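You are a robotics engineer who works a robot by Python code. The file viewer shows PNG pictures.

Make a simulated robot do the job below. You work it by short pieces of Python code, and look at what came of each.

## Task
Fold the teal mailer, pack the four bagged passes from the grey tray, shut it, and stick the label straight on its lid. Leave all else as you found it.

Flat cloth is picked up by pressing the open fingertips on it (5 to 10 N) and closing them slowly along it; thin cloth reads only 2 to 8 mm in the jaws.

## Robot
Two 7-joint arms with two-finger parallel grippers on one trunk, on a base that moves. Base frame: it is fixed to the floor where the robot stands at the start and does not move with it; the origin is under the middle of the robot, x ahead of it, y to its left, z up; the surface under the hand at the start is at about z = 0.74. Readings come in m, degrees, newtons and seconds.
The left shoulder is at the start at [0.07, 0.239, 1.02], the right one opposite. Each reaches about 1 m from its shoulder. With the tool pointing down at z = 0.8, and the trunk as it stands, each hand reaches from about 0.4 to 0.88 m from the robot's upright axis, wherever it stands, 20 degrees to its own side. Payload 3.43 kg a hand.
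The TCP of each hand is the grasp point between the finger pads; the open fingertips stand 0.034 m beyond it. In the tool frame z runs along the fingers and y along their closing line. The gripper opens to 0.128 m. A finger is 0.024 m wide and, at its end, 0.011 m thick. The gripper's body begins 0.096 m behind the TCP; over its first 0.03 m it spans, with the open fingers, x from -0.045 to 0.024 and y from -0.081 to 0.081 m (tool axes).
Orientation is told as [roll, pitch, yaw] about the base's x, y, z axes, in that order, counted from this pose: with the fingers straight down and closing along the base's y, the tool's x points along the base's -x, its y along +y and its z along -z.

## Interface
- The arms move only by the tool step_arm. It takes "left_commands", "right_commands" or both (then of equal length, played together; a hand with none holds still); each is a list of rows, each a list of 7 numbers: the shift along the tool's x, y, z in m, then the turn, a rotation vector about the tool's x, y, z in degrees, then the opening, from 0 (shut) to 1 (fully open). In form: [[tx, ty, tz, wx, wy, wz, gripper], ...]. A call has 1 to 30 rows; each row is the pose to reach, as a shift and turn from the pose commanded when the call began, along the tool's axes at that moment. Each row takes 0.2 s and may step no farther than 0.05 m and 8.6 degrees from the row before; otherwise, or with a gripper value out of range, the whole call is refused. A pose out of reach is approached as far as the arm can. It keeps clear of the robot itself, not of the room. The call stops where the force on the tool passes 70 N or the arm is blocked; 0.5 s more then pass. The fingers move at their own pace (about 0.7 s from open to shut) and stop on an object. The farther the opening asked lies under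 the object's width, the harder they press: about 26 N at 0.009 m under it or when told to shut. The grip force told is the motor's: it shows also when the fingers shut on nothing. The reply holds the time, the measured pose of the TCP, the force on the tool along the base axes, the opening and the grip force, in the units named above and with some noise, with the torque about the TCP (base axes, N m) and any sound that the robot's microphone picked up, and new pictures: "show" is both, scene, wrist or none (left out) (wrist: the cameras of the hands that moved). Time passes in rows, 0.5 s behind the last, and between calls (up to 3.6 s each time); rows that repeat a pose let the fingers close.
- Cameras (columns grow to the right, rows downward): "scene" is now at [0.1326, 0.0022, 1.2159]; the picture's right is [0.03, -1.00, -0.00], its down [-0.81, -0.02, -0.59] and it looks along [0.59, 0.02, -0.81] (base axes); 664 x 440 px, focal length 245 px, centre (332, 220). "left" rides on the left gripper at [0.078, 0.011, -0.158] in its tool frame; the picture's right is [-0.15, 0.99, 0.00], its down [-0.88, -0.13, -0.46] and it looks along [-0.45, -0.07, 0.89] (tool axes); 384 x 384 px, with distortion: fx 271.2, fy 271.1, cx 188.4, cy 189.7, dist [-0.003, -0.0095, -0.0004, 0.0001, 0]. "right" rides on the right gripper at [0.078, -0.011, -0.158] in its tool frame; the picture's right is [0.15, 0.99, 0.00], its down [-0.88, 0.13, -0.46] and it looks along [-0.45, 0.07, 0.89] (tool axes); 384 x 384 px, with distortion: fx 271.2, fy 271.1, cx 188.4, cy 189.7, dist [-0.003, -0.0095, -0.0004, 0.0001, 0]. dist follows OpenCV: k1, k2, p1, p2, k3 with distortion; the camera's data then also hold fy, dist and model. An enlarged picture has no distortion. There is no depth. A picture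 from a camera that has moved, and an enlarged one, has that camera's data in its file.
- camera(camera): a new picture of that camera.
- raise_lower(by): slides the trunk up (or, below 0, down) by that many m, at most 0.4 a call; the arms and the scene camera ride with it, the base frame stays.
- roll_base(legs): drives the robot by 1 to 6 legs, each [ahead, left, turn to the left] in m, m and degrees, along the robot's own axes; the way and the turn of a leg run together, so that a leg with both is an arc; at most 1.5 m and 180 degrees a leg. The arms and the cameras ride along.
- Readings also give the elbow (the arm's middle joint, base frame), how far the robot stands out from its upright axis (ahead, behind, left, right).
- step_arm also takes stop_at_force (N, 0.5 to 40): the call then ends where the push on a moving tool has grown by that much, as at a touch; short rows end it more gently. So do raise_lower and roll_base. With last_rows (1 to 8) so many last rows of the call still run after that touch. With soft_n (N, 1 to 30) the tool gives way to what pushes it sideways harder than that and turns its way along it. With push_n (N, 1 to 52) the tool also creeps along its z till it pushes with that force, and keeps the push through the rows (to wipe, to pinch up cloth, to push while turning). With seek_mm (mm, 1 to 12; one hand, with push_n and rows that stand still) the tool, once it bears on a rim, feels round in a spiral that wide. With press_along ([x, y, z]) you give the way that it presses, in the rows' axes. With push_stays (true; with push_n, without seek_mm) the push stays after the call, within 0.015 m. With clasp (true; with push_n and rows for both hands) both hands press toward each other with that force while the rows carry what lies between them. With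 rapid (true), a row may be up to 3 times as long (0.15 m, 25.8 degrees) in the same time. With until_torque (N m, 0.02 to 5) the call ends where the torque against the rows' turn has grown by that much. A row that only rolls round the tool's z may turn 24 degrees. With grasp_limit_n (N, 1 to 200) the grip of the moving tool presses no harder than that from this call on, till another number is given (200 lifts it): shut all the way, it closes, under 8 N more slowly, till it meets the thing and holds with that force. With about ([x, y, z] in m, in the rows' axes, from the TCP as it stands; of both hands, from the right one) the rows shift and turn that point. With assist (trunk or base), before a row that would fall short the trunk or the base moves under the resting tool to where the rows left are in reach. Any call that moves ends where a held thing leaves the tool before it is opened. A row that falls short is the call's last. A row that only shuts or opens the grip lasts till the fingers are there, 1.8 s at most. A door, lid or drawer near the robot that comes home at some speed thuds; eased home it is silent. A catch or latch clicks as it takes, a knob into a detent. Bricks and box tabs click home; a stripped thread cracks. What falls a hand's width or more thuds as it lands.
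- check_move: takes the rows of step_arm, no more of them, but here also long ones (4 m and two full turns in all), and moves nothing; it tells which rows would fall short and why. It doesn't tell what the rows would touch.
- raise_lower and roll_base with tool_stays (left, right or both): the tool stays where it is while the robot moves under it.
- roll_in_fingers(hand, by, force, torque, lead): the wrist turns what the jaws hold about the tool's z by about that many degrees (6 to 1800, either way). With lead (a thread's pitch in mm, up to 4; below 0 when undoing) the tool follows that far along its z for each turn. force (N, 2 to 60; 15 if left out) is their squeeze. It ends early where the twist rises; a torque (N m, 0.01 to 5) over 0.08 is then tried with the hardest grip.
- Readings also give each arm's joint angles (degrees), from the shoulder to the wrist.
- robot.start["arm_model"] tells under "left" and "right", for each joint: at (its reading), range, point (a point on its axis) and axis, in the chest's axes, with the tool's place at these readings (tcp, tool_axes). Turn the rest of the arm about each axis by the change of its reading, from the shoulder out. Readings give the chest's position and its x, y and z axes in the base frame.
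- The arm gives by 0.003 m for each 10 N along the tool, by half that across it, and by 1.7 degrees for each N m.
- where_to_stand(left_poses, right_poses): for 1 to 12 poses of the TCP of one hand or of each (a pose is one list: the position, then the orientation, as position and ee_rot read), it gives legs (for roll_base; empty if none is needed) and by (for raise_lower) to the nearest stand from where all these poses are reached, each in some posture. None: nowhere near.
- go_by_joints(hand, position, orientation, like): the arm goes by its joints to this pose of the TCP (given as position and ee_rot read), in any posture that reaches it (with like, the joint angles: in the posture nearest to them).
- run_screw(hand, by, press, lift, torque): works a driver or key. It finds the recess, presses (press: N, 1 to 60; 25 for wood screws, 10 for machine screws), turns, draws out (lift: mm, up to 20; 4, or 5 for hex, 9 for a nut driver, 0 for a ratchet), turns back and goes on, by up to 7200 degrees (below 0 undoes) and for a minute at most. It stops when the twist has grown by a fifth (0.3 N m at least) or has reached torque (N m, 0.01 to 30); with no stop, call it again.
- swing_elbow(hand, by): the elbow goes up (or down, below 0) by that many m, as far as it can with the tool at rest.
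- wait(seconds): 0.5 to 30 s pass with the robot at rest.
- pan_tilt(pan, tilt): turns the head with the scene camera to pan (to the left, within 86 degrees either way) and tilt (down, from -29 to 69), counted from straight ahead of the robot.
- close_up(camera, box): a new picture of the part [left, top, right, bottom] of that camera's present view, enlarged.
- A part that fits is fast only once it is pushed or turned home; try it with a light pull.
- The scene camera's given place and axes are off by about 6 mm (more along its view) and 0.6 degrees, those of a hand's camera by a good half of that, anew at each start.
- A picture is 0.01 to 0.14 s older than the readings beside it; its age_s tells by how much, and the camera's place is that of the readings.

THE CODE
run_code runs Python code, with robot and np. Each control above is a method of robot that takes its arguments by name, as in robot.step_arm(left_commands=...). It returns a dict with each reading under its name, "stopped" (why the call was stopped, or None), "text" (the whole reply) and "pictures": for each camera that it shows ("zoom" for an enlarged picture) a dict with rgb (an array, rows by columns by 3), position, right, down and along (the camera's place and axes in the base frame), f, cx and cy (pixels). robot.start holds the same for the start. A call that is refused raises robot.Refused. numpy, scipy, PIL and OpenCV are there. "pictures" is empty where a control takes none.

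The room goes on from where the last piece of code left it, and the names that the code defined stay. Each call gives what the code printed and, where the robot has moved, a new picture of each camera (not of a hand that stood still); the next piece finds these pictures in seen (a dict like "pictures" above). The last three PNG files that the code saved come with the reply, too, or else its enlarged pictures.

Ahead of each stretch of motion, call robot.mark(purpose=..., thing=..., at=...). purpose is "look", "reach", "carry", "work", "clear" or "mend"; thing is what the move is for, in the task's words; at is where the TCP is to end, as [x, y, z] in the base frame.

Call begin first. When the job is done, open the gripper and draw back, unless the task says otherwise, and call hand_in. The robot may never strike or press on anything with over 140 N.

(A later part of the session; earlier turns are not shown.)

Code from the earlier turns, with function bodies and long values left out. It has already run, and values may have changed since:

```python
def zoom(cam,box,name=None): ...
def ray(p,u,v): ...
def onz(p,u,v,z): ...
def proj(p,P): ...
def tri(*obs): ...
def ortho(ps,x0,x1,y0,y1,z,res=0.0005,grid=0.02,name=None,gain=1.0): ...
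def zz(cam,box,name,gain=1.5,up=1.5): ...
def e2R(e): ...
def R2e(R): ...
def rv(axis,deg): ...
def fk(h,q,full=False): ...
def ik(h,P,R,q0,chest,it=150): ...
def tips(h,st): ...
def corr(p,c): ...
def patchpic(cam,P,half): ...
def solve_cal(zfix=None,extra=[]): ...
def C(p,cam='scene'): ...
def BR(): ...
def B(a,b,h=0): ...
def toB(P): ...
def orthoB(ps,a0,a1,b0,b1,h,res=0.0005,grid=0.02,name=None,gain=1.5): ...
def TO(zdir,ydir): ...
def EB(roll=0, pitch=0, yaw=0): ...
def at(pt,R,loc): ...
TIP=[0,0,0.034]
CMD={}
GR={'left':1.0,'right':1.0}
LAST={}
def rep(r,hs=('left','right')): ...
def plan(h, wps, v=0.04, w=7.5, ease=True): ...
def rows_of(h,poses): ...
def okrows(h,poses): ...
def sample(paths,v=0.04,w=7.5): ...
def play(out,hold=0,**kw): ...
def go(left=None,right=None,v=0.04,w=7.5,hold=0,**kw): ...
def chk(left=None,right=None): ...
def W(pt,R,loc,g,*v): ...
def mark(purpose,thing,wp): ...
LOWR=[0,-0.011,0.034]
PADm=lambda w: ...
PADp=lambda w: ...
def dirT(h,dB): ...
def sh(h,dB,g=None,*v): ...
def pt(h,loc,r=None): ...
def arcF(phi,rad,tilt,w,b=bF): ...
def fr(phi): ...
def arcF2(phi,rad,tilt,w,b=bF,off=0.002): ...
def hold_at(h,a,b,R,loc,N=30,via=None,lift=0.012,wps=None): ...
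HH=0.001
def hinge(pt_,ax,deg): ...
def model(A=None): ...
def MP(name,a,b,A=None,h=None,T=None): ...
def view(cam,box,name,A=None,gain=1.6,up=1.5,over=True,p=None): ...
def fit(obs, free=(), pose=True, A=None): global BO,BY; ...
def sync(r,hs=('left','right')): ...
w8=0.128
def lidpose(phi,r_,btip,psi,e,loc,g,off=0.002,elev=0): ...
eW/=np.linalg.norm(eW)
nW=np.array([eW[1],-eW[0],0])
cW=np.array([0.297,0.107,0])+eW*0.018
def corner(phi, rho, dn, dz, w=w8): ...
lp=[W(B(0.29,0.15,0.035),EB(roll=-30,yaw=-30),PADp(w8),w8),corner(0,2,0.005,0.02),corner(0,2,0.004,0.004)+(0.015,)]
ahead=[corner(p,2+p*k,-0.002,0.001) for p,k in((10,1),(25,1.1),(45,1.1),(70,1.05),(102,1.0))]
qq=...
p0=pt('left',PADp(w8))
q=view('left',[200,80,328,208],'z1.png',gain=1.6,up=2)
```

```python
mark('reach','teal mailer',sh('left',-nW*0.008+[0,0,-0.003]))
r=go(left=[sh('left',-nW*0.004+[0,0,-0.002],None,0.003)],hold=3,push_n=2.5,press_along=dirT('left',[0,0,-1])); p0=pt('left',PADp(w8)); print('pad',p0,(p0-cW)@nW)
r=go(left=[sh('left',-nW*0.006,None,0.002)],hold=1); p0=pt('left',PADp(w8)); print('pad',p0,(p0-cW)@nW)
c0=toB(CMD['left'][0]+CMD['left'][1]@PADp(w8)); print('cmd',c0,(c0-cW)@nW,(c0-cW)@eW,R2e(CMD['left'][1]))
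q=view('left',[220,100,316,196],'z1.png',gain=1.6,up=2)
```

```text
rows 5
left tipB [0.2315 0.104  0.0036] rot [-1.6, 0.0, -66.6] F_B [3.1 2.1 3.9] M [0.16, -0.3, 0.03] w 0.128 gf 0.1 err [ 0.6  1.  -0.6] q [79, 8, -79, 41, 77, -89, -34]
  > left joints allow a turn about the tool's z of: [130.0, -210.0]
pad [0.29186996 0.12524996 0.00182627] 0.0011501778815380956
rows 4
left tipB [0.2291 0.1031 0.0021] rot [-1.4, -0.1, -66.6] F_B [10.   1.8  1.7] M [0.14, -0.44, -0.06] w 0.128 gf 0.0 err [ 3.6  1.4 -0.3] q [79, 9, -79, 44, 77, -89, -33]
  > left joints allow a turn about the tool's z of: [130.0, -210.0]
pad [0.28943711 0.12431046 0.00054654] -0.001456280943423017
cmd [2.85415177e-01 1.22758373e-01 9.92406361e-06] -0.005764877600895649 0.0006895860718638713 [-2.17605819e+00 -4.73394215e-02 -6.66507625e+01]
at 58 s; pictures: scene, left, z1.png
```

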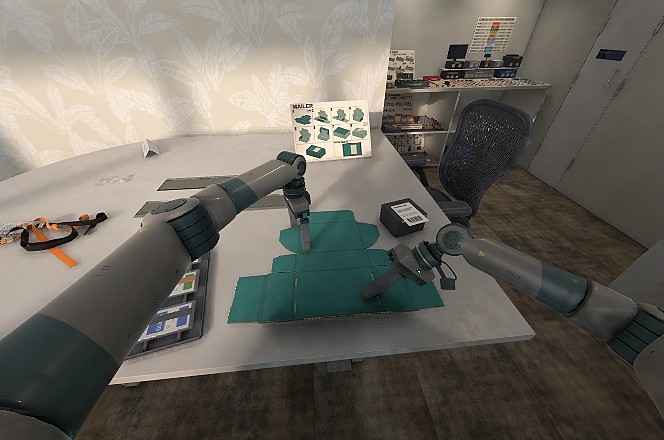

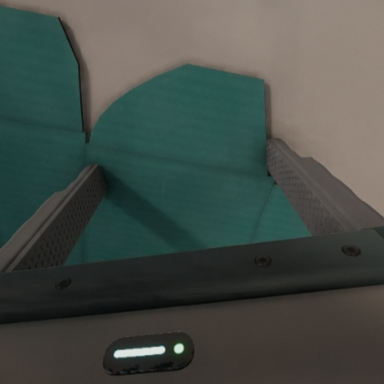

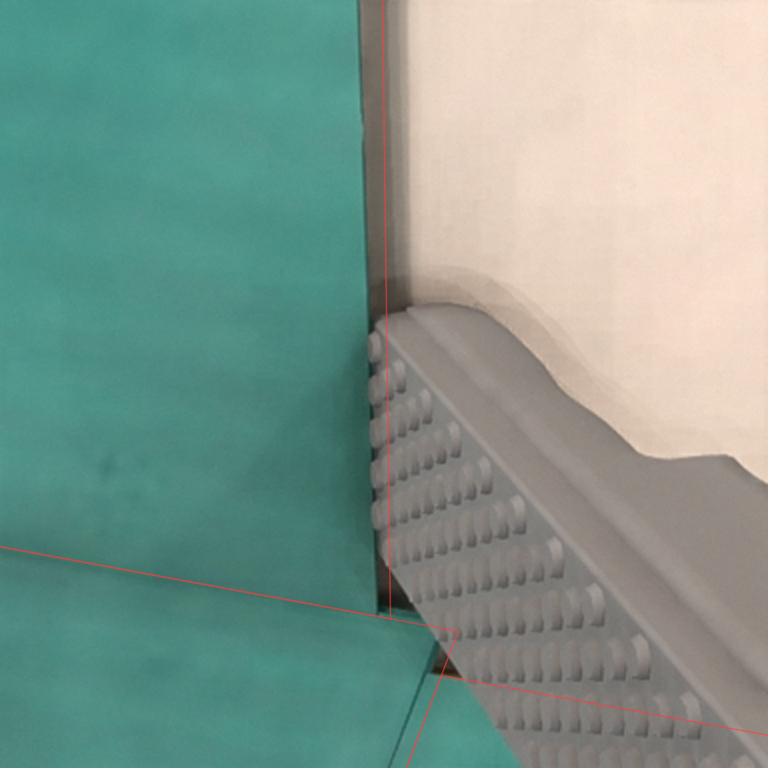

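```python
def cp(phi,dn=-0.0058,dz=0.0,k=1.1): 
    x=corner(phi,2+phi*k,dn,dz); return (x[0],x[1],1.0)
def frK(phi):
    F=np.array(LAST['left_wrist_force'])@BR(); f=np.radians(phi); rad=F[0]*np.cos(f)+F[2]*np.sin(f)
    print('radial',round(rad,2),'tangential',round(F[0]*np.sin(f)-F[2]*np.cos(f),2)); return rad
mark('work','teal mailer',cp(45))
r=play({'left':[cp(p) for p in(0.5,1.5,3,5,7.5,10)]}); print('pad',pt('left',PADp(w8)))
if frK(10)>3.5:
    r=play({'left':[cp(p) for p in(13,17,21,26,31,36,41,46)]},hold=1); print('pad',pt('left',PADp(w8))); frK(46)
q=view('left',[200,80,328,208],'z1.png',gain=1.6,up=2,over=False)
q2=view('scene',[215,150,475,350],'z2.png',A=dict(K=45))
```

```text
rows 6
left tipB [0.2242 0.1041 0.0385] rot [-2.7, -3.2, -66.6] F_B [9.3 5.  1. ] M [0.23, -0.34, 0.2] w 0.128 gf 0.7 err [ 1.6  2.3 -1.8] q [80, 12, -76, 49, 79, -91, -32]
  > left joints allow a turn about the tool's z of: [140.0, -210.0]
pad [0.28452671 0.12519218 0.03548059]
radial 9.3 tangential 0.62
rows 9
left tipB [0.1615 0.1073 0.1581] rot [-8.3, -13.8, -72.4] F_B [-0.7  0.   0.3] M [0.0, -0.01, 0.02] w 0.128 gf 0.2 err [ 1.1 -2.  -1.5] q [83, 23, -67, 69, 91, -98, -27]
  > left joints allow a turn about the tool's z of: [140.0, -200.0]
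pad [0.22357269 0.12000261 0.14915517]
radial -0.27 tangential -0.71
at 63 s; pictures: scene, left, z1.png, z2.png
```

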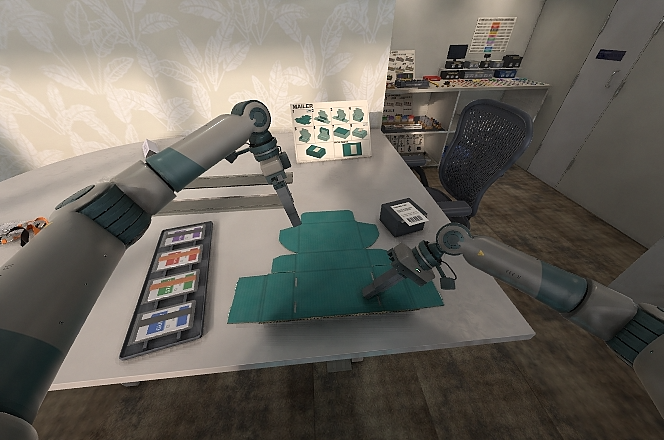

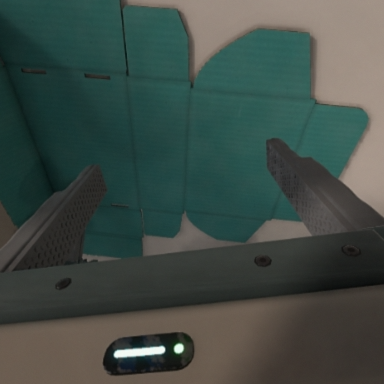

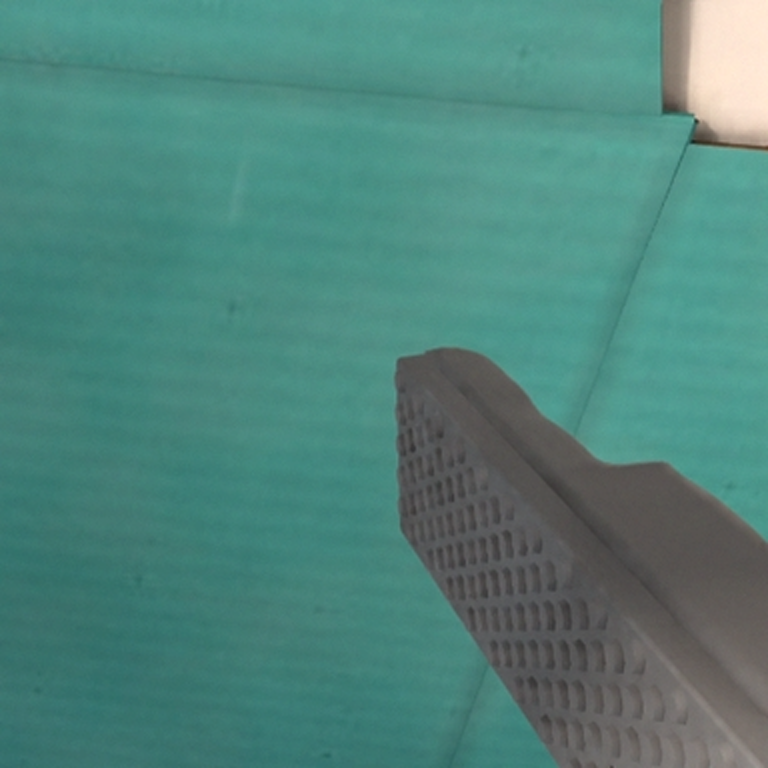

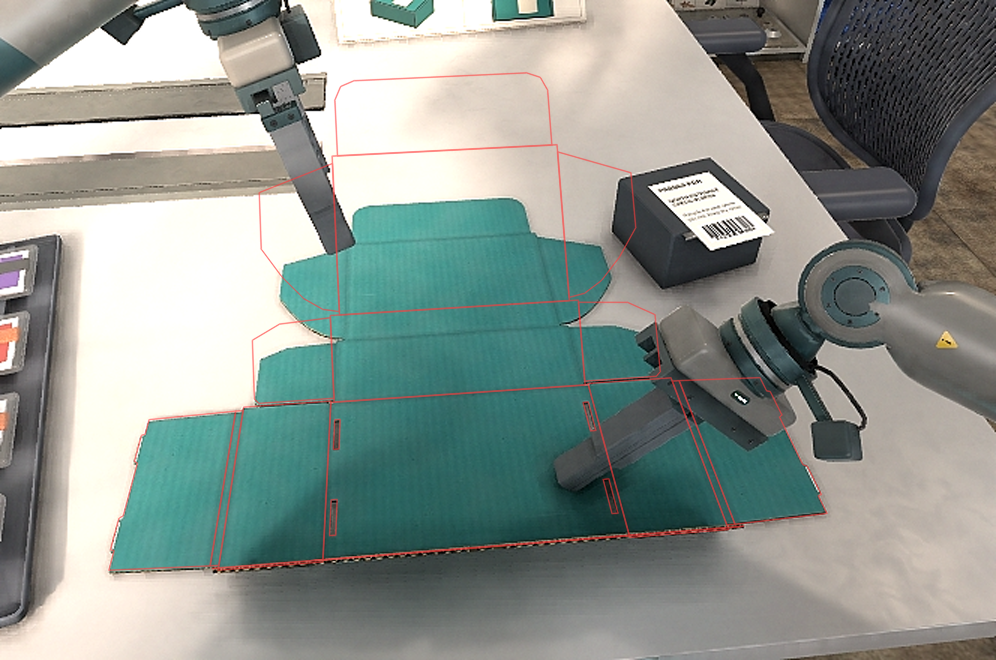

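```python
q=view('scene',[265,200,395,285],'z1.png',A=dict(K=0),over=True)
q1=view('left',[100,0,384,284],'z2.png',gain=1.7,up=2.5)
rep(r,('right',))
```

```text
right tipB [-0.0243 -0.0776  0.0067] rot [45.4, -0.4, 4.7] F_B [ 1.6 -2.  35.9] M [0.54, 0.1, 0.02] w 0.0001 gf 19.9 err [ 0.3 -3.   7.6] q [51, 45, -61, 106, -83, 63, -139]
  > left joints allow a turn about the tool's z of: [140.0, -200.0]
at 63 s; pictures: z1.png, z2.png
```

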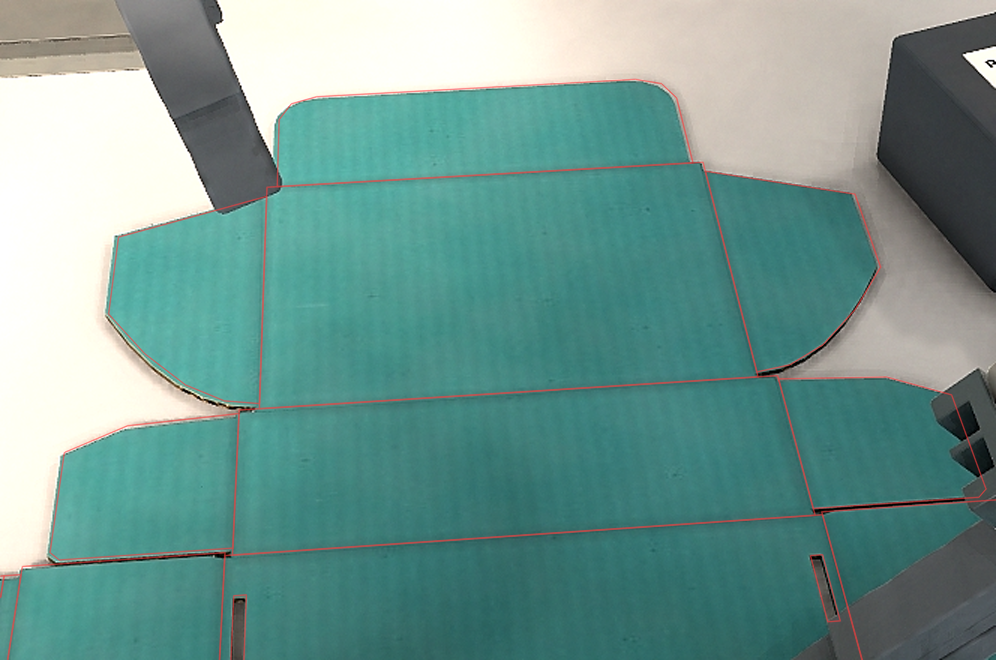

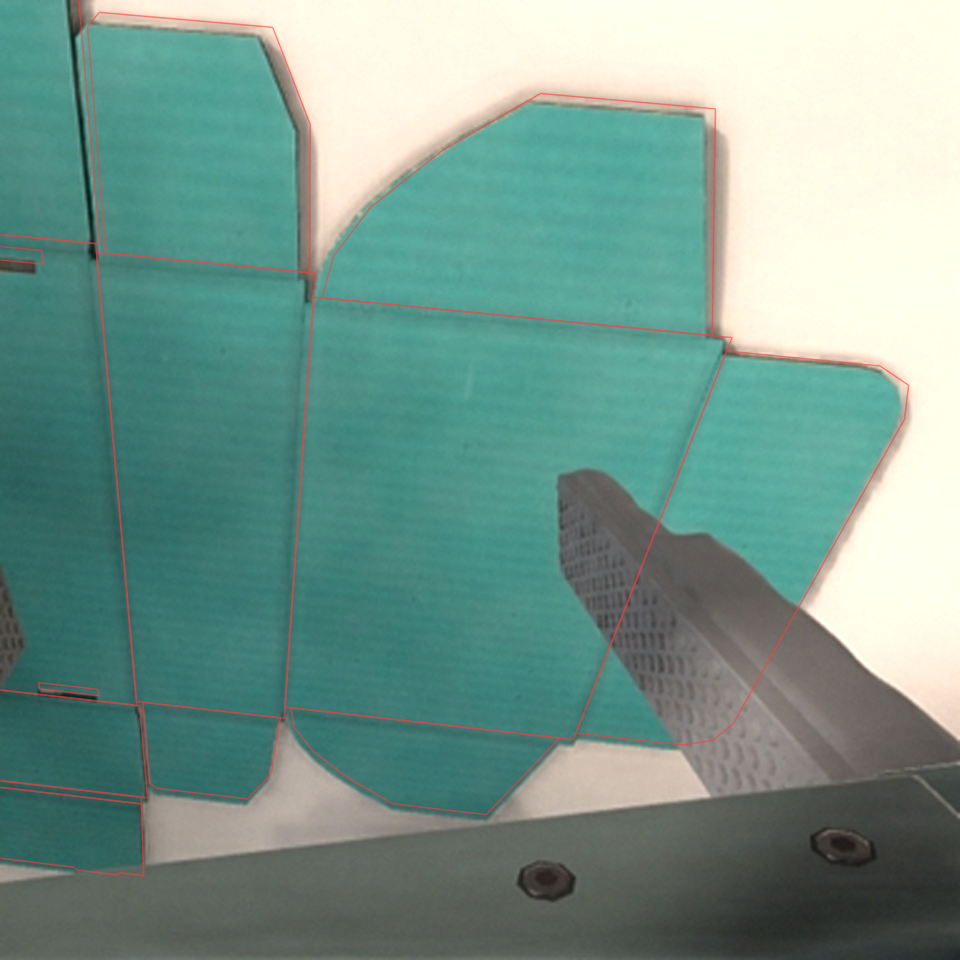

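```python
BO=B(-0.001,0,0)
sync(r,('left',))
lp=[W(B(0.238,0.175,0.04),EB(roll=-4,yaw=-10),PADp(w8),w8),W(B(0.24,0.181,0.005),EB(roll=-3),PADp(w8),w8,0.02)]
mark('mend','teal mailer',lp[-1])
r=go(left=lp); p0=pt('left',PADp(w8)); print('pad',p0)
r=go(left=[sh('left',[0,0.176-p0[1],-0.002],None,0.002)],hold=3,push_n=2,press_along=dirT('left',[0,0,-1])); p0=pt('left',PADp(w8)); print('pad',p0)
q=view('left',[230,110,294,174],'z1.png',gain=1.8,up=2,over=False)
q=view('scene',[262,215,310,255],'z2.png',gain=1.3,up=1.5,over=False)
```

```text
rows 13
left tipB [0.2384 0.1181 0.0096] rot [-2.7, 0.2, 3.9] F_B [-0.6 -0.3  0.7] M [-0.06, 0.03, -0.04] w 0.128 gf 0.0 err [-1.5  0.8  1.3] q [78, 11, -74, 45, 74, -89, 36]
  > left joints allow a turn about the tool's z of: [200.0, -140.0]
pad [0.23850208 0.18203911 0.00662316]
rows 7
left tipB [0.238  0.1135 0.0033] rot [-2.5, 0.1, 4.2] F_B [-1.2  0.6  3.1] M [0.27, 0.08, 0.05] w 0.128 gf 0.1 err [-1.9  2.2 -3. ] q [78, 10, -74, 44, 74, -89, 36]
  > left joints allow a turn about the tool's z of: [200.0, -140.0]
pad [0.23781145 0.17748567 0.00054078]
at 68 s; pictures: scene, left, z1.png, z2.png
```

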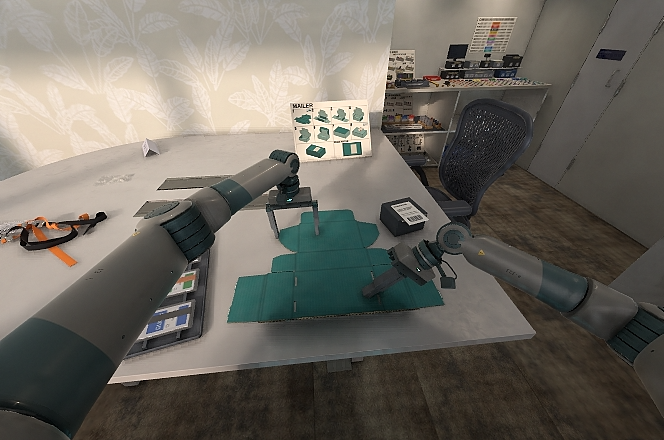

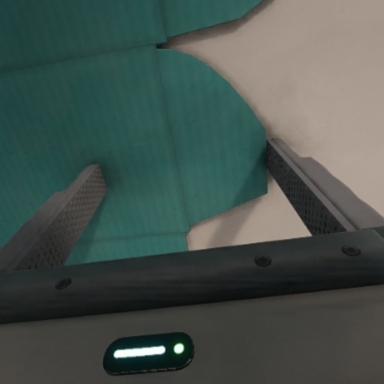

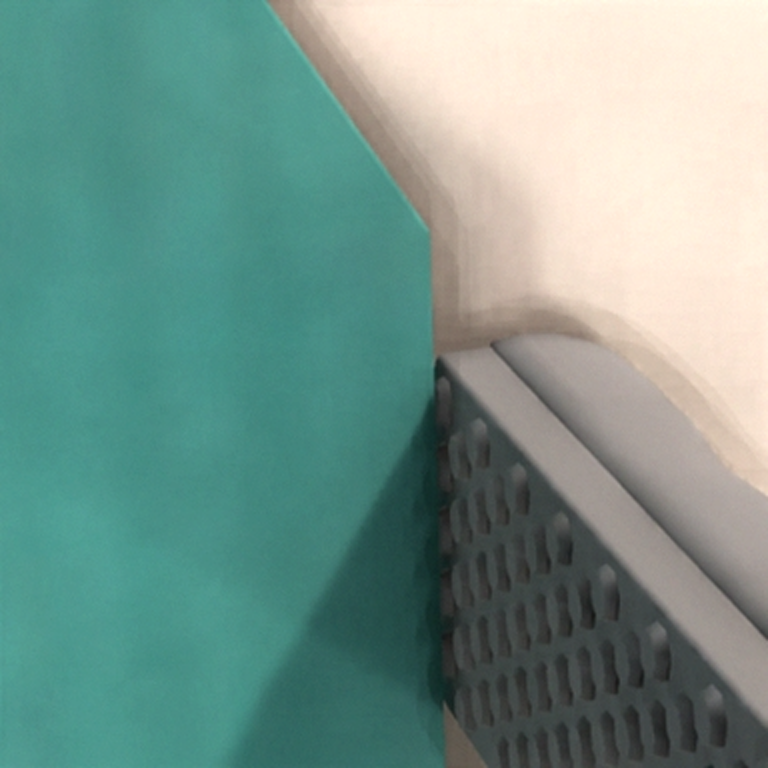

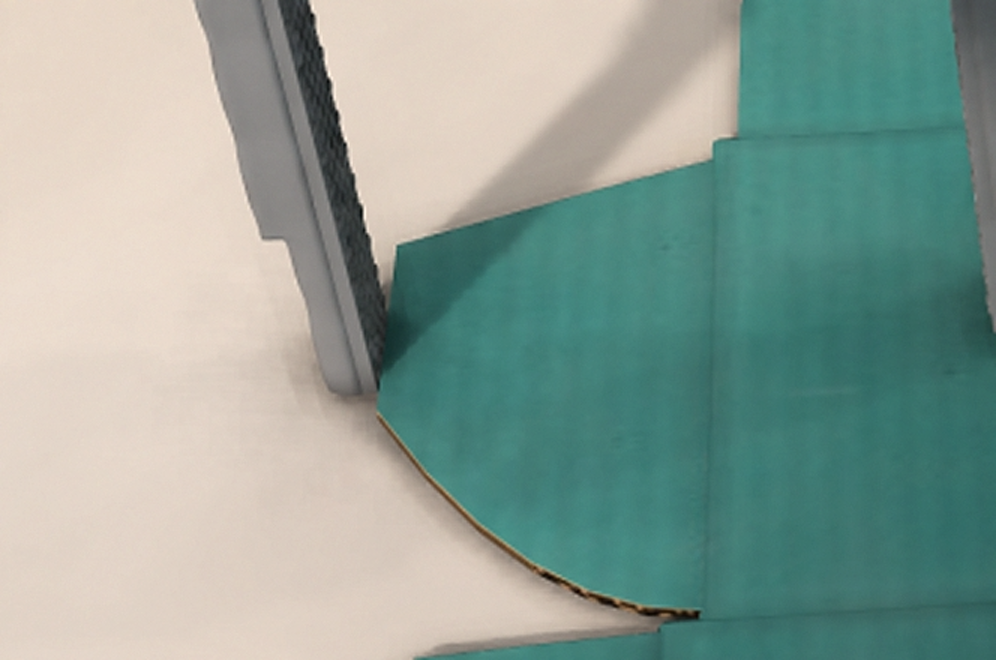

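```python
c0=toB(CMD['left'][0]+CMD['left'][1]@PADp(w8)); print('cmd',c0,R2e(CMD['left'][1]))
def wg(t,b_,dh=0.001,a_=0.238): return W(B(a_,b_,0.011*np.sin(np.radians(t))+dh),EB(roll=-t),PADp(w8),1.0)
ps=[wg(3,0.175,-0.001),wg(4,0.1738,-0.001),wg(9,0.1735,0),wg(15,0.173,0.0005),wg(21,0.1725),wg(27,0.172)]
mark('work','teal mailer',ps[-1])
r=play({'left':ps}); print('pad',pt('left',PADp(w8)))
q=view('left',[230,110,294,174],'z1.png',gain=1.8,up=2,over=False)
q=view('scene',[255,215,303,255],'z2.png',gain=1.3,up=1.5,over=False)
```

```text
cmd [ 0.23814432  0.17707617 -0.00090046] [-2.96765165e+00 -2.36753935e-03  4.11460106e+00]
rows 6
left tipB [0.2401 0.1167 0.0336] rot [-26.4, -0.2, 3.9] F_B [ 0.6  5.2 -0.6] M [0.25, -0.06, -0.07] w 0.128 gf 0.2 err [ 2.1  1.4 -1.2] q [72, 20, -61, 51, 86, -83, 29]
  > left joints allow a turn about the tool's z of: [200.0, -140.0]
pad [0.24034899 0.17404017 0.00518951]
at 70 s; pictures: scene, left, z1.png, z2.png
```

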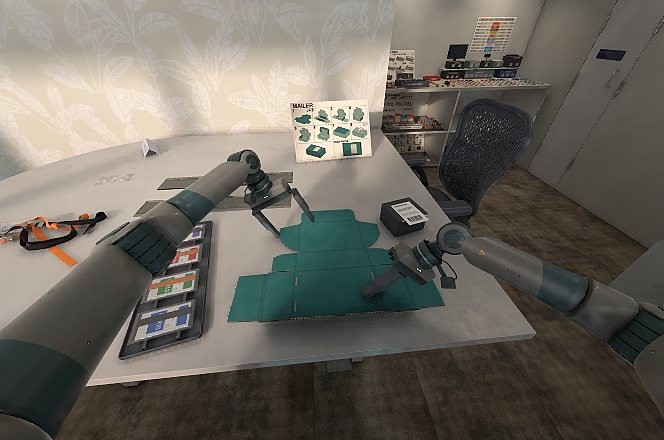

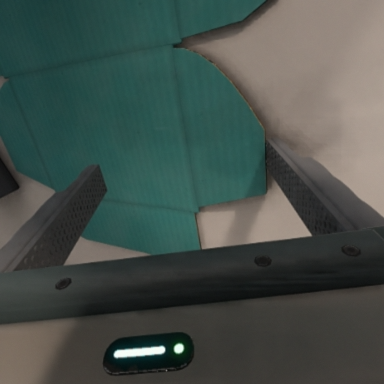

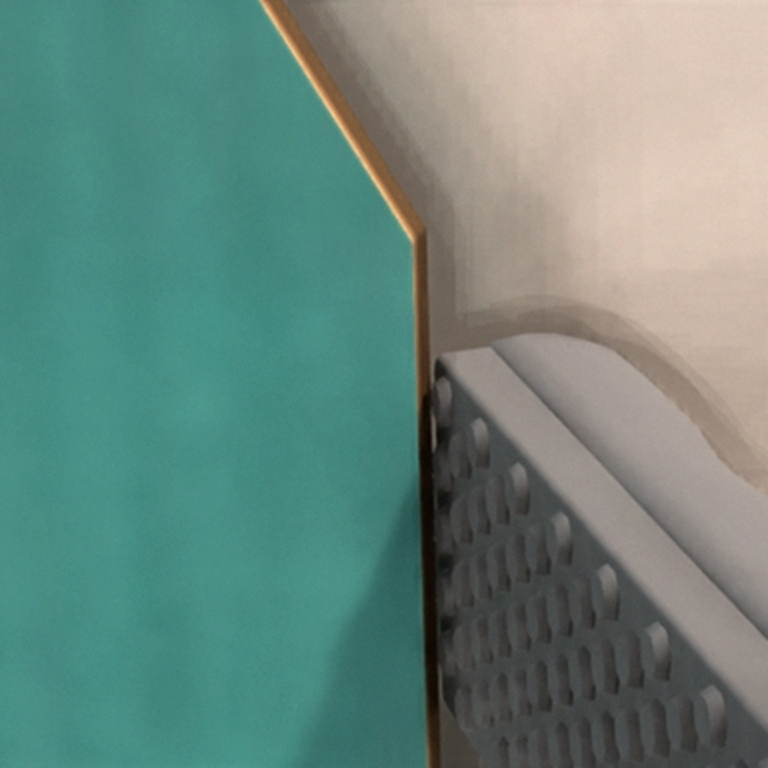

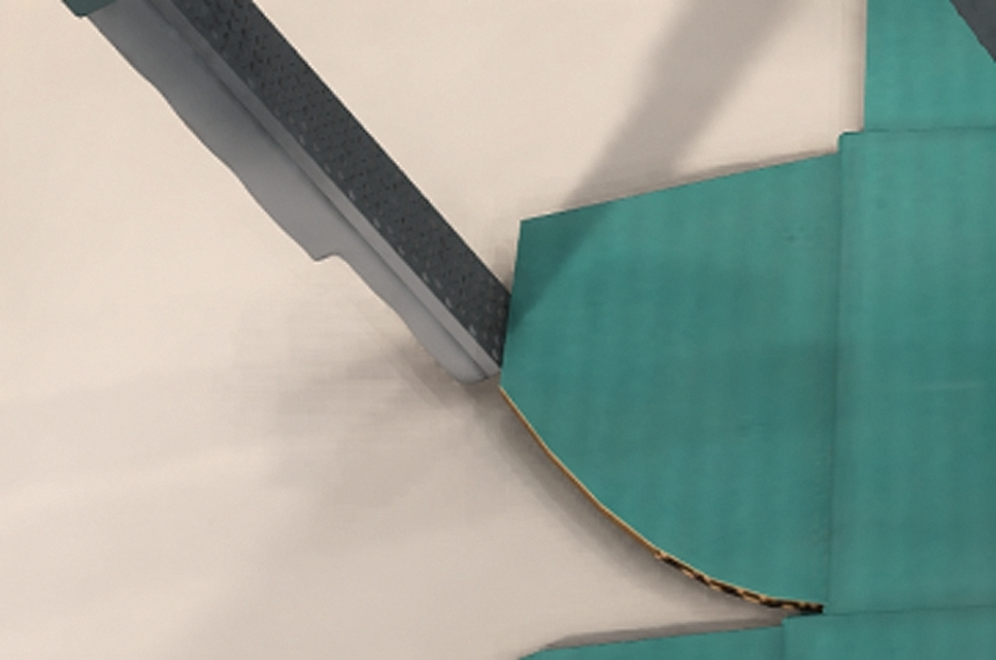

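```python
ps=[wg(32,0.1718),wg(37,0.1715),wg(42,0.1712),wg(47,0.171),wg(52,0.1707)]
mark('work','teal mailer',ps[-1])
r=play({'left':ps}); print('pad',pt('left',PADp(w8)))
q=view('left',[230,110,294,174],'z1.png',gain=1.8,up=2,over=False)
q=view('scene',[255,215,303,255],'z2.png',gain=1.3,up=1.5,over=False)
```

```text
rows 5
left tipB [0.2395 0.1303 0.0588] rot [-51.9, -0.2, 4.0] F_B [-0.6  1.7 -0.5] M [0.07, -0.03, 0.01] w 0.128 gf 0.0 err [ 1.4 -1.1 -1.2] q [65, 24, -46, 47, 101, -81, 14]
  > left joints allow a turn about the tool's z of: [180.0, -160.0]
pad [0.23967438 0.16977359 0.00845737]
at 72 s; pictures: scene, left, z1.png, z2.png
```

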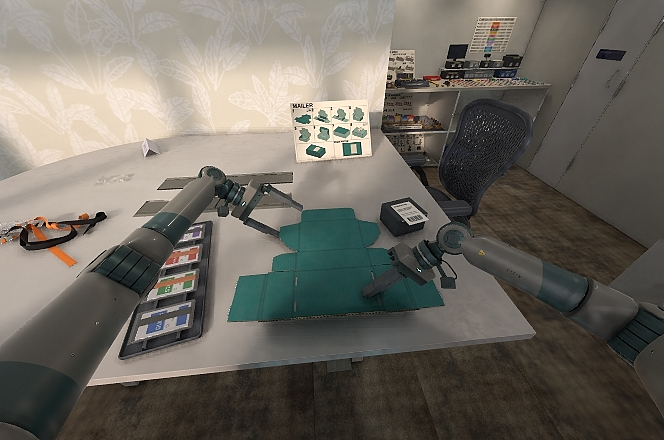

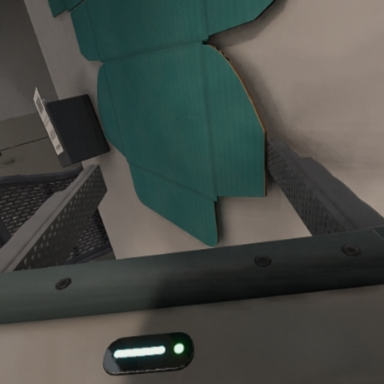

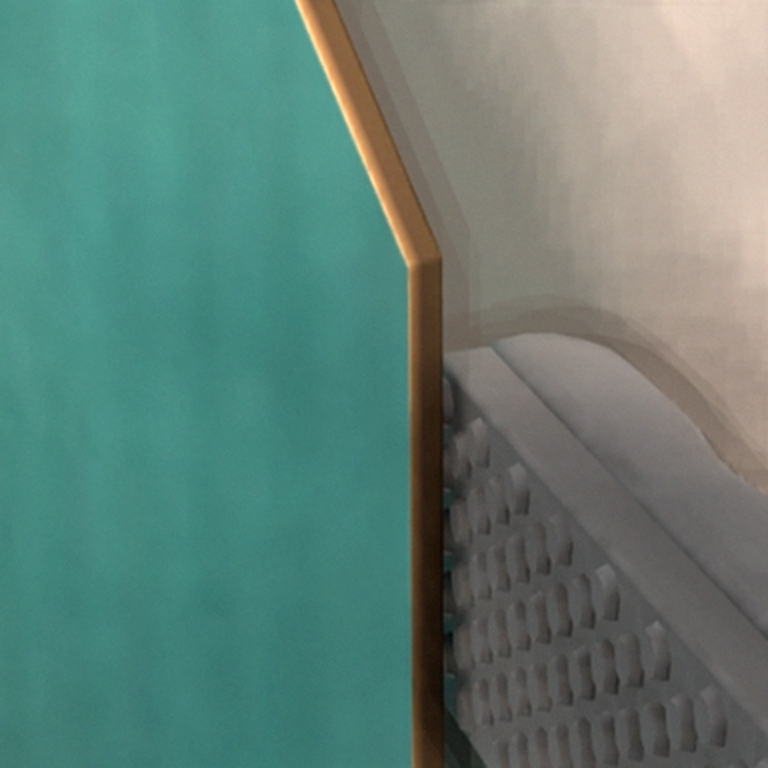

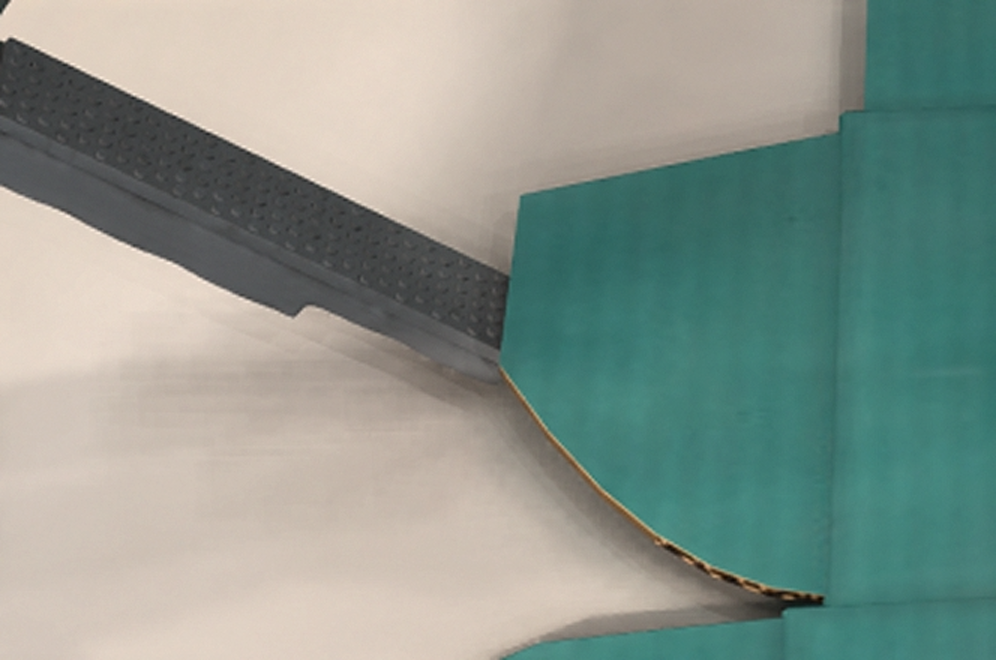

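```python
def lp_(phi,r_,btip,psi,e=0,elev=8,g=w8,v=0.03):
    return lidpose(phi,r_,btip,psi,e,PADp(w8),g,off=0.002+0.012*abs(np.sin(np.radians(phi-psi))),elev=elev)+(v,)
def hand_pts(h,P,R,w):
    sy=1 if h=='left' else -1
    L=[]
    for s in(1,-1):
        for x in(-.012,.012):
            for z,t in((.034,.011),(0.01,.011),(-.015,.016),(-.04,.016),(-.07,.017),(-.096,.017)):
                L+=[(x,s*w/2,z),(x,s*(w/2+t),z)]
    nf=len(L)
    L+=[(x,y,z) for x in(-.04,0,.024) for y in(-.065,-.03,0,.03,.065) for z in(-.096,-.15)]
    L+=[(.078+dx,sy*.011+dy,-.165+dz) for dx in(-.02,.025) for dy in(-.02,.02) for dz in(-.025,.02)]
    L+=[(.055*np.cos(t),.055*np.sin(t),z) for t in np.arange(0,6.2,.785) for z in(-.18,-.236,-.28)]
    return P+np.array(L)@R.T,nf
def audit(h,wps,A=None):
    qq=LAST[h+'_joint angles']; T,G=model(A)
    for wp in wps:
        qq,e,m,pts=ik(h,wp[0],wp[1],qq,LAST['chest position'])
        X,nf=hand_pts(h,wp[0],wp[1],wp[2] if wp[2] is not None else GR[h]*0.128); X=toB(X)
        print(qq.round().astype(int),'e%.3f'%e,'elb',pts[3].round(2),'tip',toB(wp[0]+wp[1]@TIP).round(3),'minh fing %.3f body %.3f'%(X[:nf,2].min(),X[nf:,2].min()))
def wg2(t,b_,h_,a_=0.238,v=0.015): return W(B(a_,b_,h_),EB(roll=-t),PADp(w8),w8,v)
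lp=[wg2(62,0.160,0.014),wg2(72,0.14,0.018),wg2(79,0.112,0.023,0.234),lp_(13,0.15,0.088,6,elev=10,v=0.02),lp_(25,0.14,0.088,18),lp_(45,0.14,0.088,35,5)]
lp2=[lp_(65,0.14,0.088,45,12),lp_(85,0.14,0.088,55,20),lp_(103,0.14,0.088,65,25)]
chk(lp+lp2); audit('left',lp+lp2)
```

```text
every row is in reach
[ 62  22 -36  41 102 -85   8] e0.000 elb [0.36 0.38 0.94] tip [0.238 0.13  0.071] minh fing 0.004 body 0.074
[ 60  18 -26  35 103 -88   2] e0.000 elb [0.36 0.36 0.92] tip [0.238 0.12  0.079] minh fing 0.008 body 0.057
[ 58  16 -20  33 104 -89   0] e0.000 elb [0.36 0.34 0.91] tip [0.234 0.1   0.086] minh fing 0.012 body 0.047
[ 51  17 -20  50 105 -82   2] e0.000 elb [0.33 0.35 0.87] tip [0.217 0.077 0.094] minh fing 0.019 body 0.050
[ 44  20 -18  64 106 -78  -2] e0.000 elb [0.29 0.37 0.84] tip [0.185 0.079 0.117] minh fing 0.043 body 0.065
[ 42  24 -20  78 107 -75  -9] e0.000 elb [0.27 0.4  0.83] tip [0.142 0.078 0.149] minh fing 0.081 body 0.093
[ 40  30 -24  92 105 -71  -9] e0.000 elb [0.25 0.44 0.84] tip [0.096 0.075 0.168] minh fing 0.110 body 0.119
[ 40  38 -30 109  98 -62  -6] e0.000 elb [0.23 0.49 0.86] tip [0.044 0.07  0.171] minh fing 0.125 body 0.137
[ 38  46 -38 124  85 -49   0] e0.000 elb [0.2  0.54 0.87] tip [-0.002  0.065  0.159] minh fing 0.126 body 0.127
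at 72 s; pictures: scene
```

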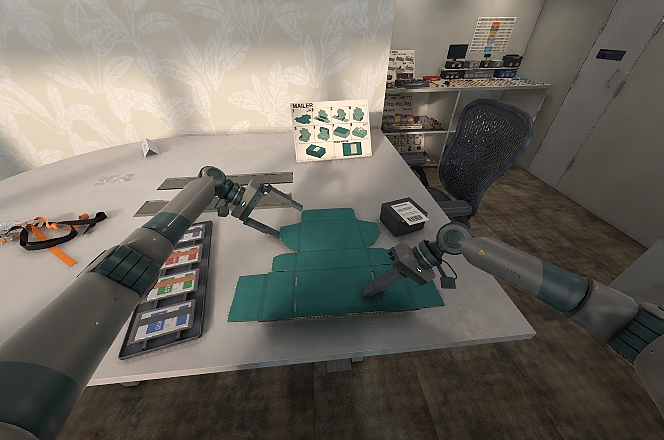

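```python
print(LAST['left_elbow'])
mark('work','teal mailer',lp[3])
r=go(left=lp[:4]); print('pad',pt('left',PADp(w8)),LAST['left_elbow'],LAST['chest position'])
q=view('scene',[200,160,420,340],'z2.png',A=dict(K=13))
```

```text
[0.3613, 0.3955, 0.9538]
rows 6
left tipB [0.2179 0.0771 0.0931] rot [-79.9, -5.9, 5.2] F_B [ 2.   2.3 -2.6] M [0.06, -0.05, -0.05] w 0.128 gf 0.1 err [ 0.9  0.1 -0.8] q [53, 22, -33, 51, 117, -76, 1]
  > left joints allow a turn about the tool's z of: [170.0, -180.0]
pad [0.22415818 0.08842387 0.03039468] [0.3289, 0.3836, 0.8824] [-0.0796, 0.0003, 1.103]
at 73 s; pictures: scene, left, z2.png
```

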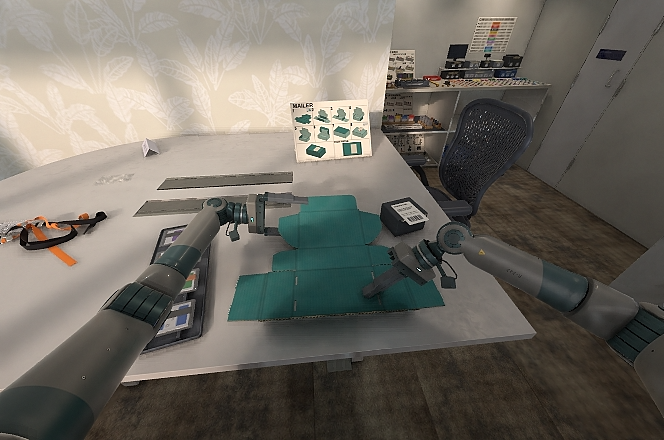

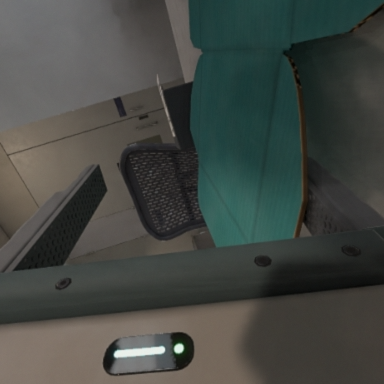

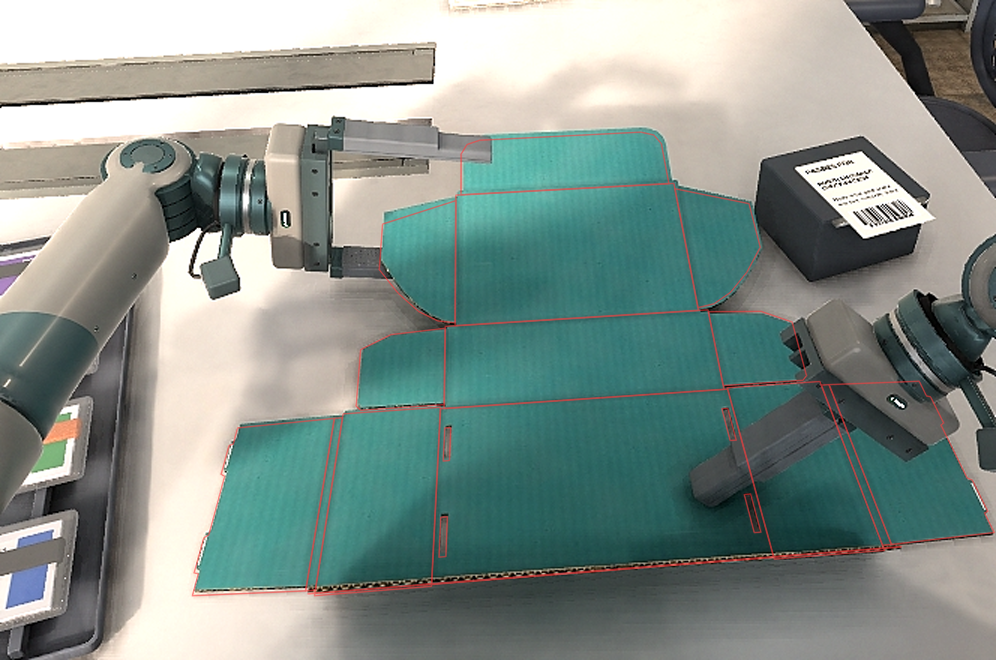

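```python
mark('work','teal mailer',lp2[-1])
r=go(left=lp[4:],v=0.025); print('pad',pt('left',PADp(w8)),LAST['left_elbow']); frK(45)
q=view('scene',[200,140,440,340],'z1.png',A=dict(K=45))
if LAST['left_elbow'][2]>0.84 and np.linalg.norm(LAST['left_wrist_force'])<8:
    r=go(left=lp2,hold=2); print('pad',pt('left',PADp(w8)),LAST['left_elbow']); frK(103); rep(r,('right',))
    q=view('scene',[200,140,440,340],'z2.png',A=dict(K=103))
```

```text
rows 4
left tipB [0.1428 0.0769 0.1473] rot [-78.6, -34.9, -0.4] F_B [ 1.5  1.1 -2.7] M [0.04, -0.03, -0.04] w 0.128 gf 0.1 err [ 1.2 -1.4 -1.2] q [44, 29, -29, 79, 114, -69, -11]
  > left joints allow a turn about the tool's z of: [160.0, -210.0]
pad [0.17954577 0.08670226 0.09583413] [0.2729, 0.4346, 0.8498]
radial -0.86 tangential 2.96
rows 8
left tipB [-0.0016  0.0654  0.1592] rot [-38.9, -61.0, -28.8] F_B [ 1.5  0.8 -0.3] M [0.04, -0.09, -0.04] w 0.128 gf 0.1 err [0.7 0.1 0.1] q [34, 44, -32, 124, 84, -54, 0]
  > left joints allow a turn about the tool's z of: [170.0, -170.0]
pad [0.05494504 0.08823891 0.13968749] [0.194, 0.5218, 0.854]
radial -0.62 tangential 1.35
right tipB [-0.0234 -0.0775  0.0067] rot [45.3, -0.4, 4.7] F_B [ 1.1 -1.7 35.7] M [0.56, 0.12, 0.01] w 0.0001 gf 20.4 err [ 0.2 -2.9  7.6] q [51, 45, -61, 106, -83, 64, -139]
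  > left joints allow a turn about the tool's z of: [170.0, -170.0]
at 77 s; pictures: scene, left, z1.png, z2.png
```

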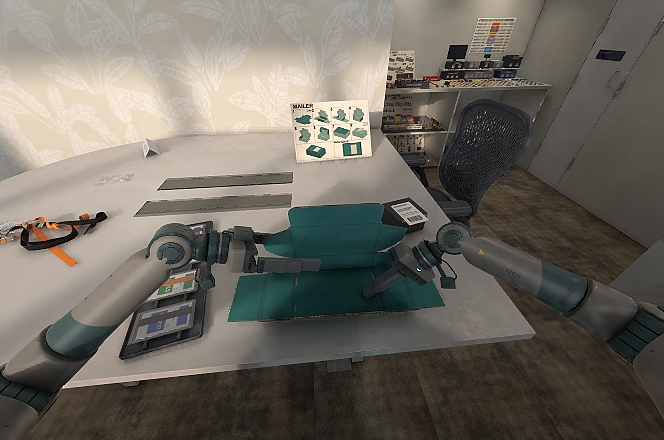

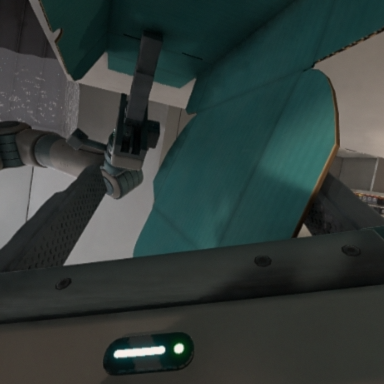

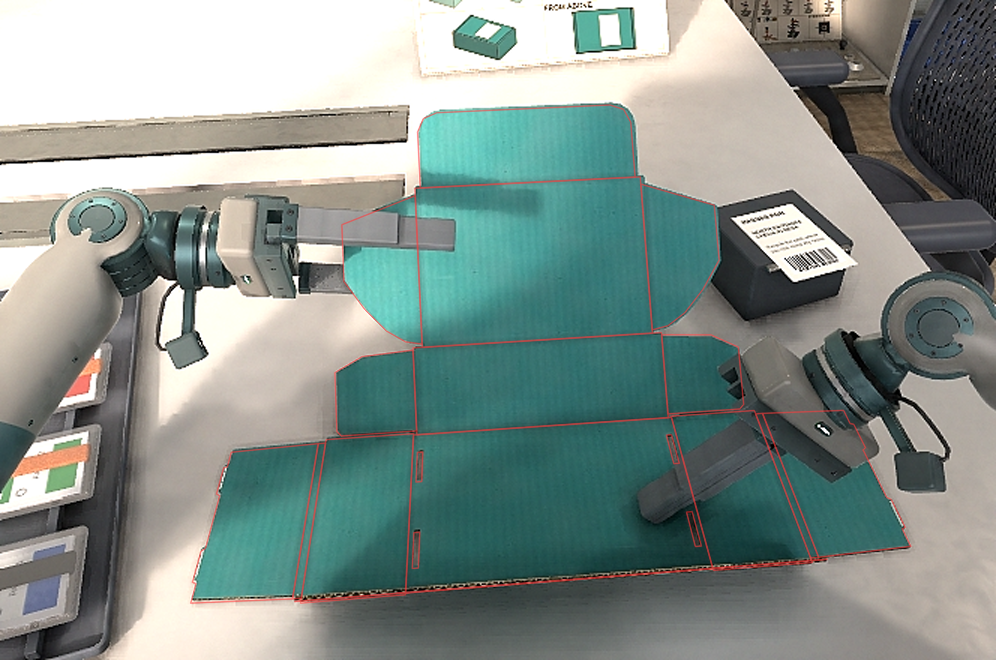

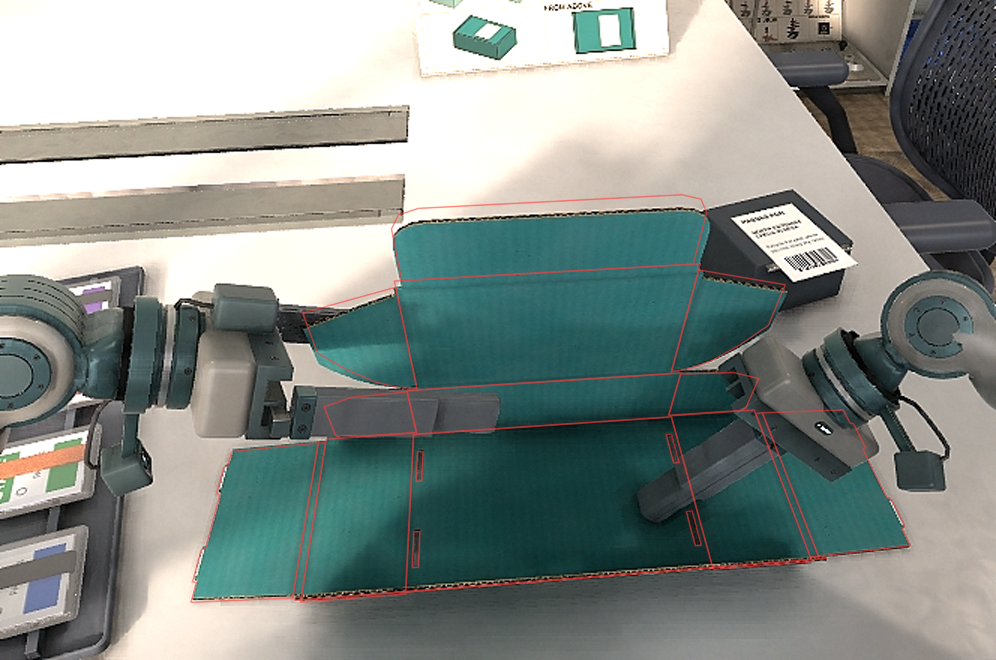

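```python
def push_pose(hingeB,up,nb,r_,along,d,y,g=0.0,off=0.002,v=0.035):
    # closed fingertips resting on a panel's outer face (normal nb), r_ from its crease
    R=TO(-np.array(d,float),y); nbw=BR()@np.array(nb)
    cs=np.array([[x,yy,0] for x in(-.012,.012) for yy in(-.011-g/2,.011+g/2)])@R.T
    s=cs@nbw; wgt=np.exp(-(s-s.min())/0.002); c=(cs*wgt[:,None]).sum(0)/wgt.sum(); c=c-nbw*(c@nbw-s.min())
    P=B(*(np.array(hingeB)+r_*np.array(up)+off*np.array(nb)+np.array(along)))-c
    return W(P,R,TIP,g,v)
def kp(phi,r_,d,b=0.09,y=(0,0,-1),v=0.035,off=0.002):
    f=np.radians(phi); return push_pose([0.0765,0,HH],[np.cos(f),0,np.sin(f)],[np.sin(f),0,-np.cos(f)],r_,[0,b,0],d,y,v=v,off=off)
BY=4.5; BO=B(0.001,0.0,0)
back=[lp_(75,0.15,0.10,50,20,v=0.04),lp_(50,0.16,0.13,35,18,v=0.04),lp_(36,0.17,0.17,25,18,elev=5,v=0.04)]
d0=(0.25,0.92,0.28)
inn=[lp_(35,0.17,0.20,20,18,elev=5,g=0.10,v=0.04),kp(35,0.17,d0,0.205,y=(0.25,0,-1)),kp(35,0.17,d0,0.19,y=(0.25,0,-1),v=0.01),kp(35,0.17,d0,0.10,y=(0.2,0,-1))]
stroke=[kp(60,0.17,(0.22,0.87,0.42),y=(.1,0,-1)),kp(90,0.16,(0.08,0.8,0.58)),kp(120,0.125,(0,0.72,0.69)),kp(142,0.085,(0,0.7,0.71),0.08,v=0.025),kp(158,0.062,(0,0.7,0.71),0.075,v=0.02)]
chk(back+inn+stroke+[kp(176,0.06,(0,0.7,0.71),0.075)]); audit('left',back+inn+stroke+[kp(176,0.06,(0,0.7,0.71),0.075)])
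RH=EB(roll=45)
rp=[W(B(-0.024,-0.095,0.03),RH,LOWR,0,0.012),W(B(-0.005,-0.22,0.035),RH,LOWR,0),W(B(0,-0.235,0.01),RH,LOWR,0,0.02)]
chk(right=rp); audit('right',rp)
```

```text
left hand would fall short: row 5, 6, 7 (row 5: the arm is stretched; short by 0.058 m and 5.0 degrees; another posture of the arm reaches the last pose; with assist the robot looks for a place from which the rows are in reach)
[ 44  37 -30 100 103 -68  -7] e0.000 elb [0.25 0.48 0.87] tip [0.072 0.083 0.18 ] minh fing 0.129 body 0.152
[ 53  30 -31  72 113 -83 -12] e0.000 elb [0.31 0.44 0.9 ] tip [0.144 0.117 0.169] minh fing 0.105 body 0.147
[ 64  24 -33  39 116 -99 -21] e0.000 elb [0.35 0.4  0.95] tip [0.187 0.161 0.154] minh fing 0.083 body 0.120
[  67   24  -33   29  115 -104  -22] e0.000 elb [0.36 0.4  0.98] tip [0.194 0.19  0.153] minh fing 0.093 body 0.118
[  73   18  -30    6  101 -109  -33] e0.056 elb [0.39 0.36 1.02] tip [0.231 0.204 0.089] minh fing 0.076 body 0.060
[  73   17  -26    6   98 -109  -33] e0.052 elb [0.39 0.35 1.02] tip [0.231 0.189 0.089] minh fing 0.076 body 0.060
[  73   10  -24    6   96 -103  -28] e0.039 elb [0.4  0.3  1.01] tip [0.231 0.099 0.089] minh fing 0.076 body 0.060
[ 170  -23  -30    2   87 -112 -172] e1.599 elb [0.02 0.06 1.49] tip [0.177 0.091 0.138] minh fing 0.127 body 0.133
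[ 170  -23  -29    2   87  -98 -172] e1.502 elb [0.02 0.06 1.49] tip [0.091 0.091 0.158] minh fing 0.149 body 0.182
[ 170  -23  -18    2   96 -102 -172] e1.483 elb [0.02 0.06 1.5 ] tip [0.028 0.083 0.118] minh fing 0.110 body 0.161
[ 170  -23  -20    2   93 -114 -172] e1.485 elb [0.02 0.06 1.49] tip [0.023 0.072 0.063] minh fing 0.055 body 0.110
[ 170  -23  -27    2   85 -110 -172] e1.533 elb [0.02 0.06 1.49] tip [0.032 0.067 0.034] minh fing 0.026 body 0.081
[ 170  -23  -23    2   88  -99 -172] e1.572 elb [0.02 0.06 1.49] tip [0.022 0.067 0.015] minh fing 0.008 body 0.062
every row is in reach
[  54   47  -60  106  -81   66 -138] e0.000 elb [ 0.25 -0.53  0.93] tip [-0.024 -0.087  0.038] minh fing 0.030 body 0.084
[  47   52  -46   95  -74   79 -153] e0.000 elb [ 0.21 -0.56  0.93] tip [-0.005 -0.212  0.043] minh fing 0.035 body 0.089
[  45   51  -44   92  -75   80 -158] e0.000 elb [ 0.21 -0.56  0.92] tip [-0.    -0.227  0.018] minh fing 0.010 body 0.064
at 77 s; pictures: scene
```

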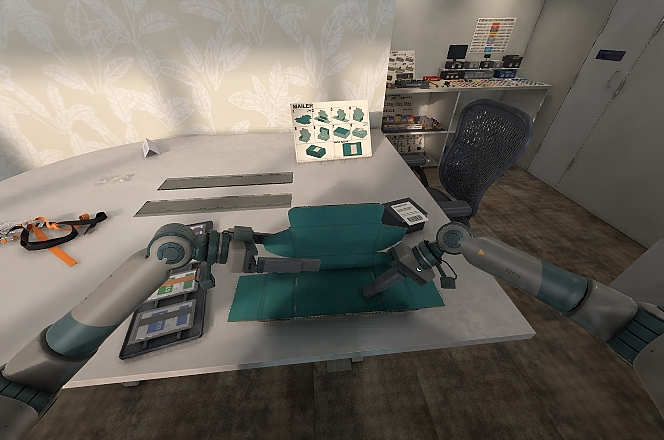

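```python
back=[lp_(75,0.145,0.10,48,16,v=0.04),lp_(55,0.145,0.13,32,10,v=0.04),lp_(40,0.145,0.165,20,6,elev=6,v=0.03)]
audit('left',back)
mark('clear','teal mailer',back[-1])
r=go(left=back,hold=1); print('pad',pt('left',PADp(w8)),LAST['left_elbow'])
q=view('scene',[200,140,440,340],'z2.png',A=dict(K=42))
```

```text
[ 40  35 -26 100 103 -68  -6] e0.000 elb [0.24 0.47 0.85] tip [0.073 0.084 0.178] minh fing 0.124 body 0.138
[ 43  30 -21  81 109 -78  -4] e0.000 elb [0.27 0.44 0.85] tip [0.131 0.118 0.168] minh fing 0.101 body 0.128
[ 47  27 -19  63 113 -86  -4] e0.000 elb [0.29 0.43 0.87] tip [0.169 0.156 0.149] minh fing 0.075 body 0.100
rows 9
left tipB [0.1698 0.1585 0.1507] rot [-81.2, -20.1, 0.4] F_B [0.3 0.4 0.1] M [0.0, 0.02, 0.0] w 0.128 gf 0.1 err [0.7 2.1 1.7] q [49, 32, -29, 64, 123, -80, -7]
  > left joints allow a turn about the tool's z of: [170.0, -200.0]
pad [0.19220618 0.16672638 0.09132075] [0.2901, 0.4544, 0.886]
at 79 s; pictures: scene, left, z2.png
```

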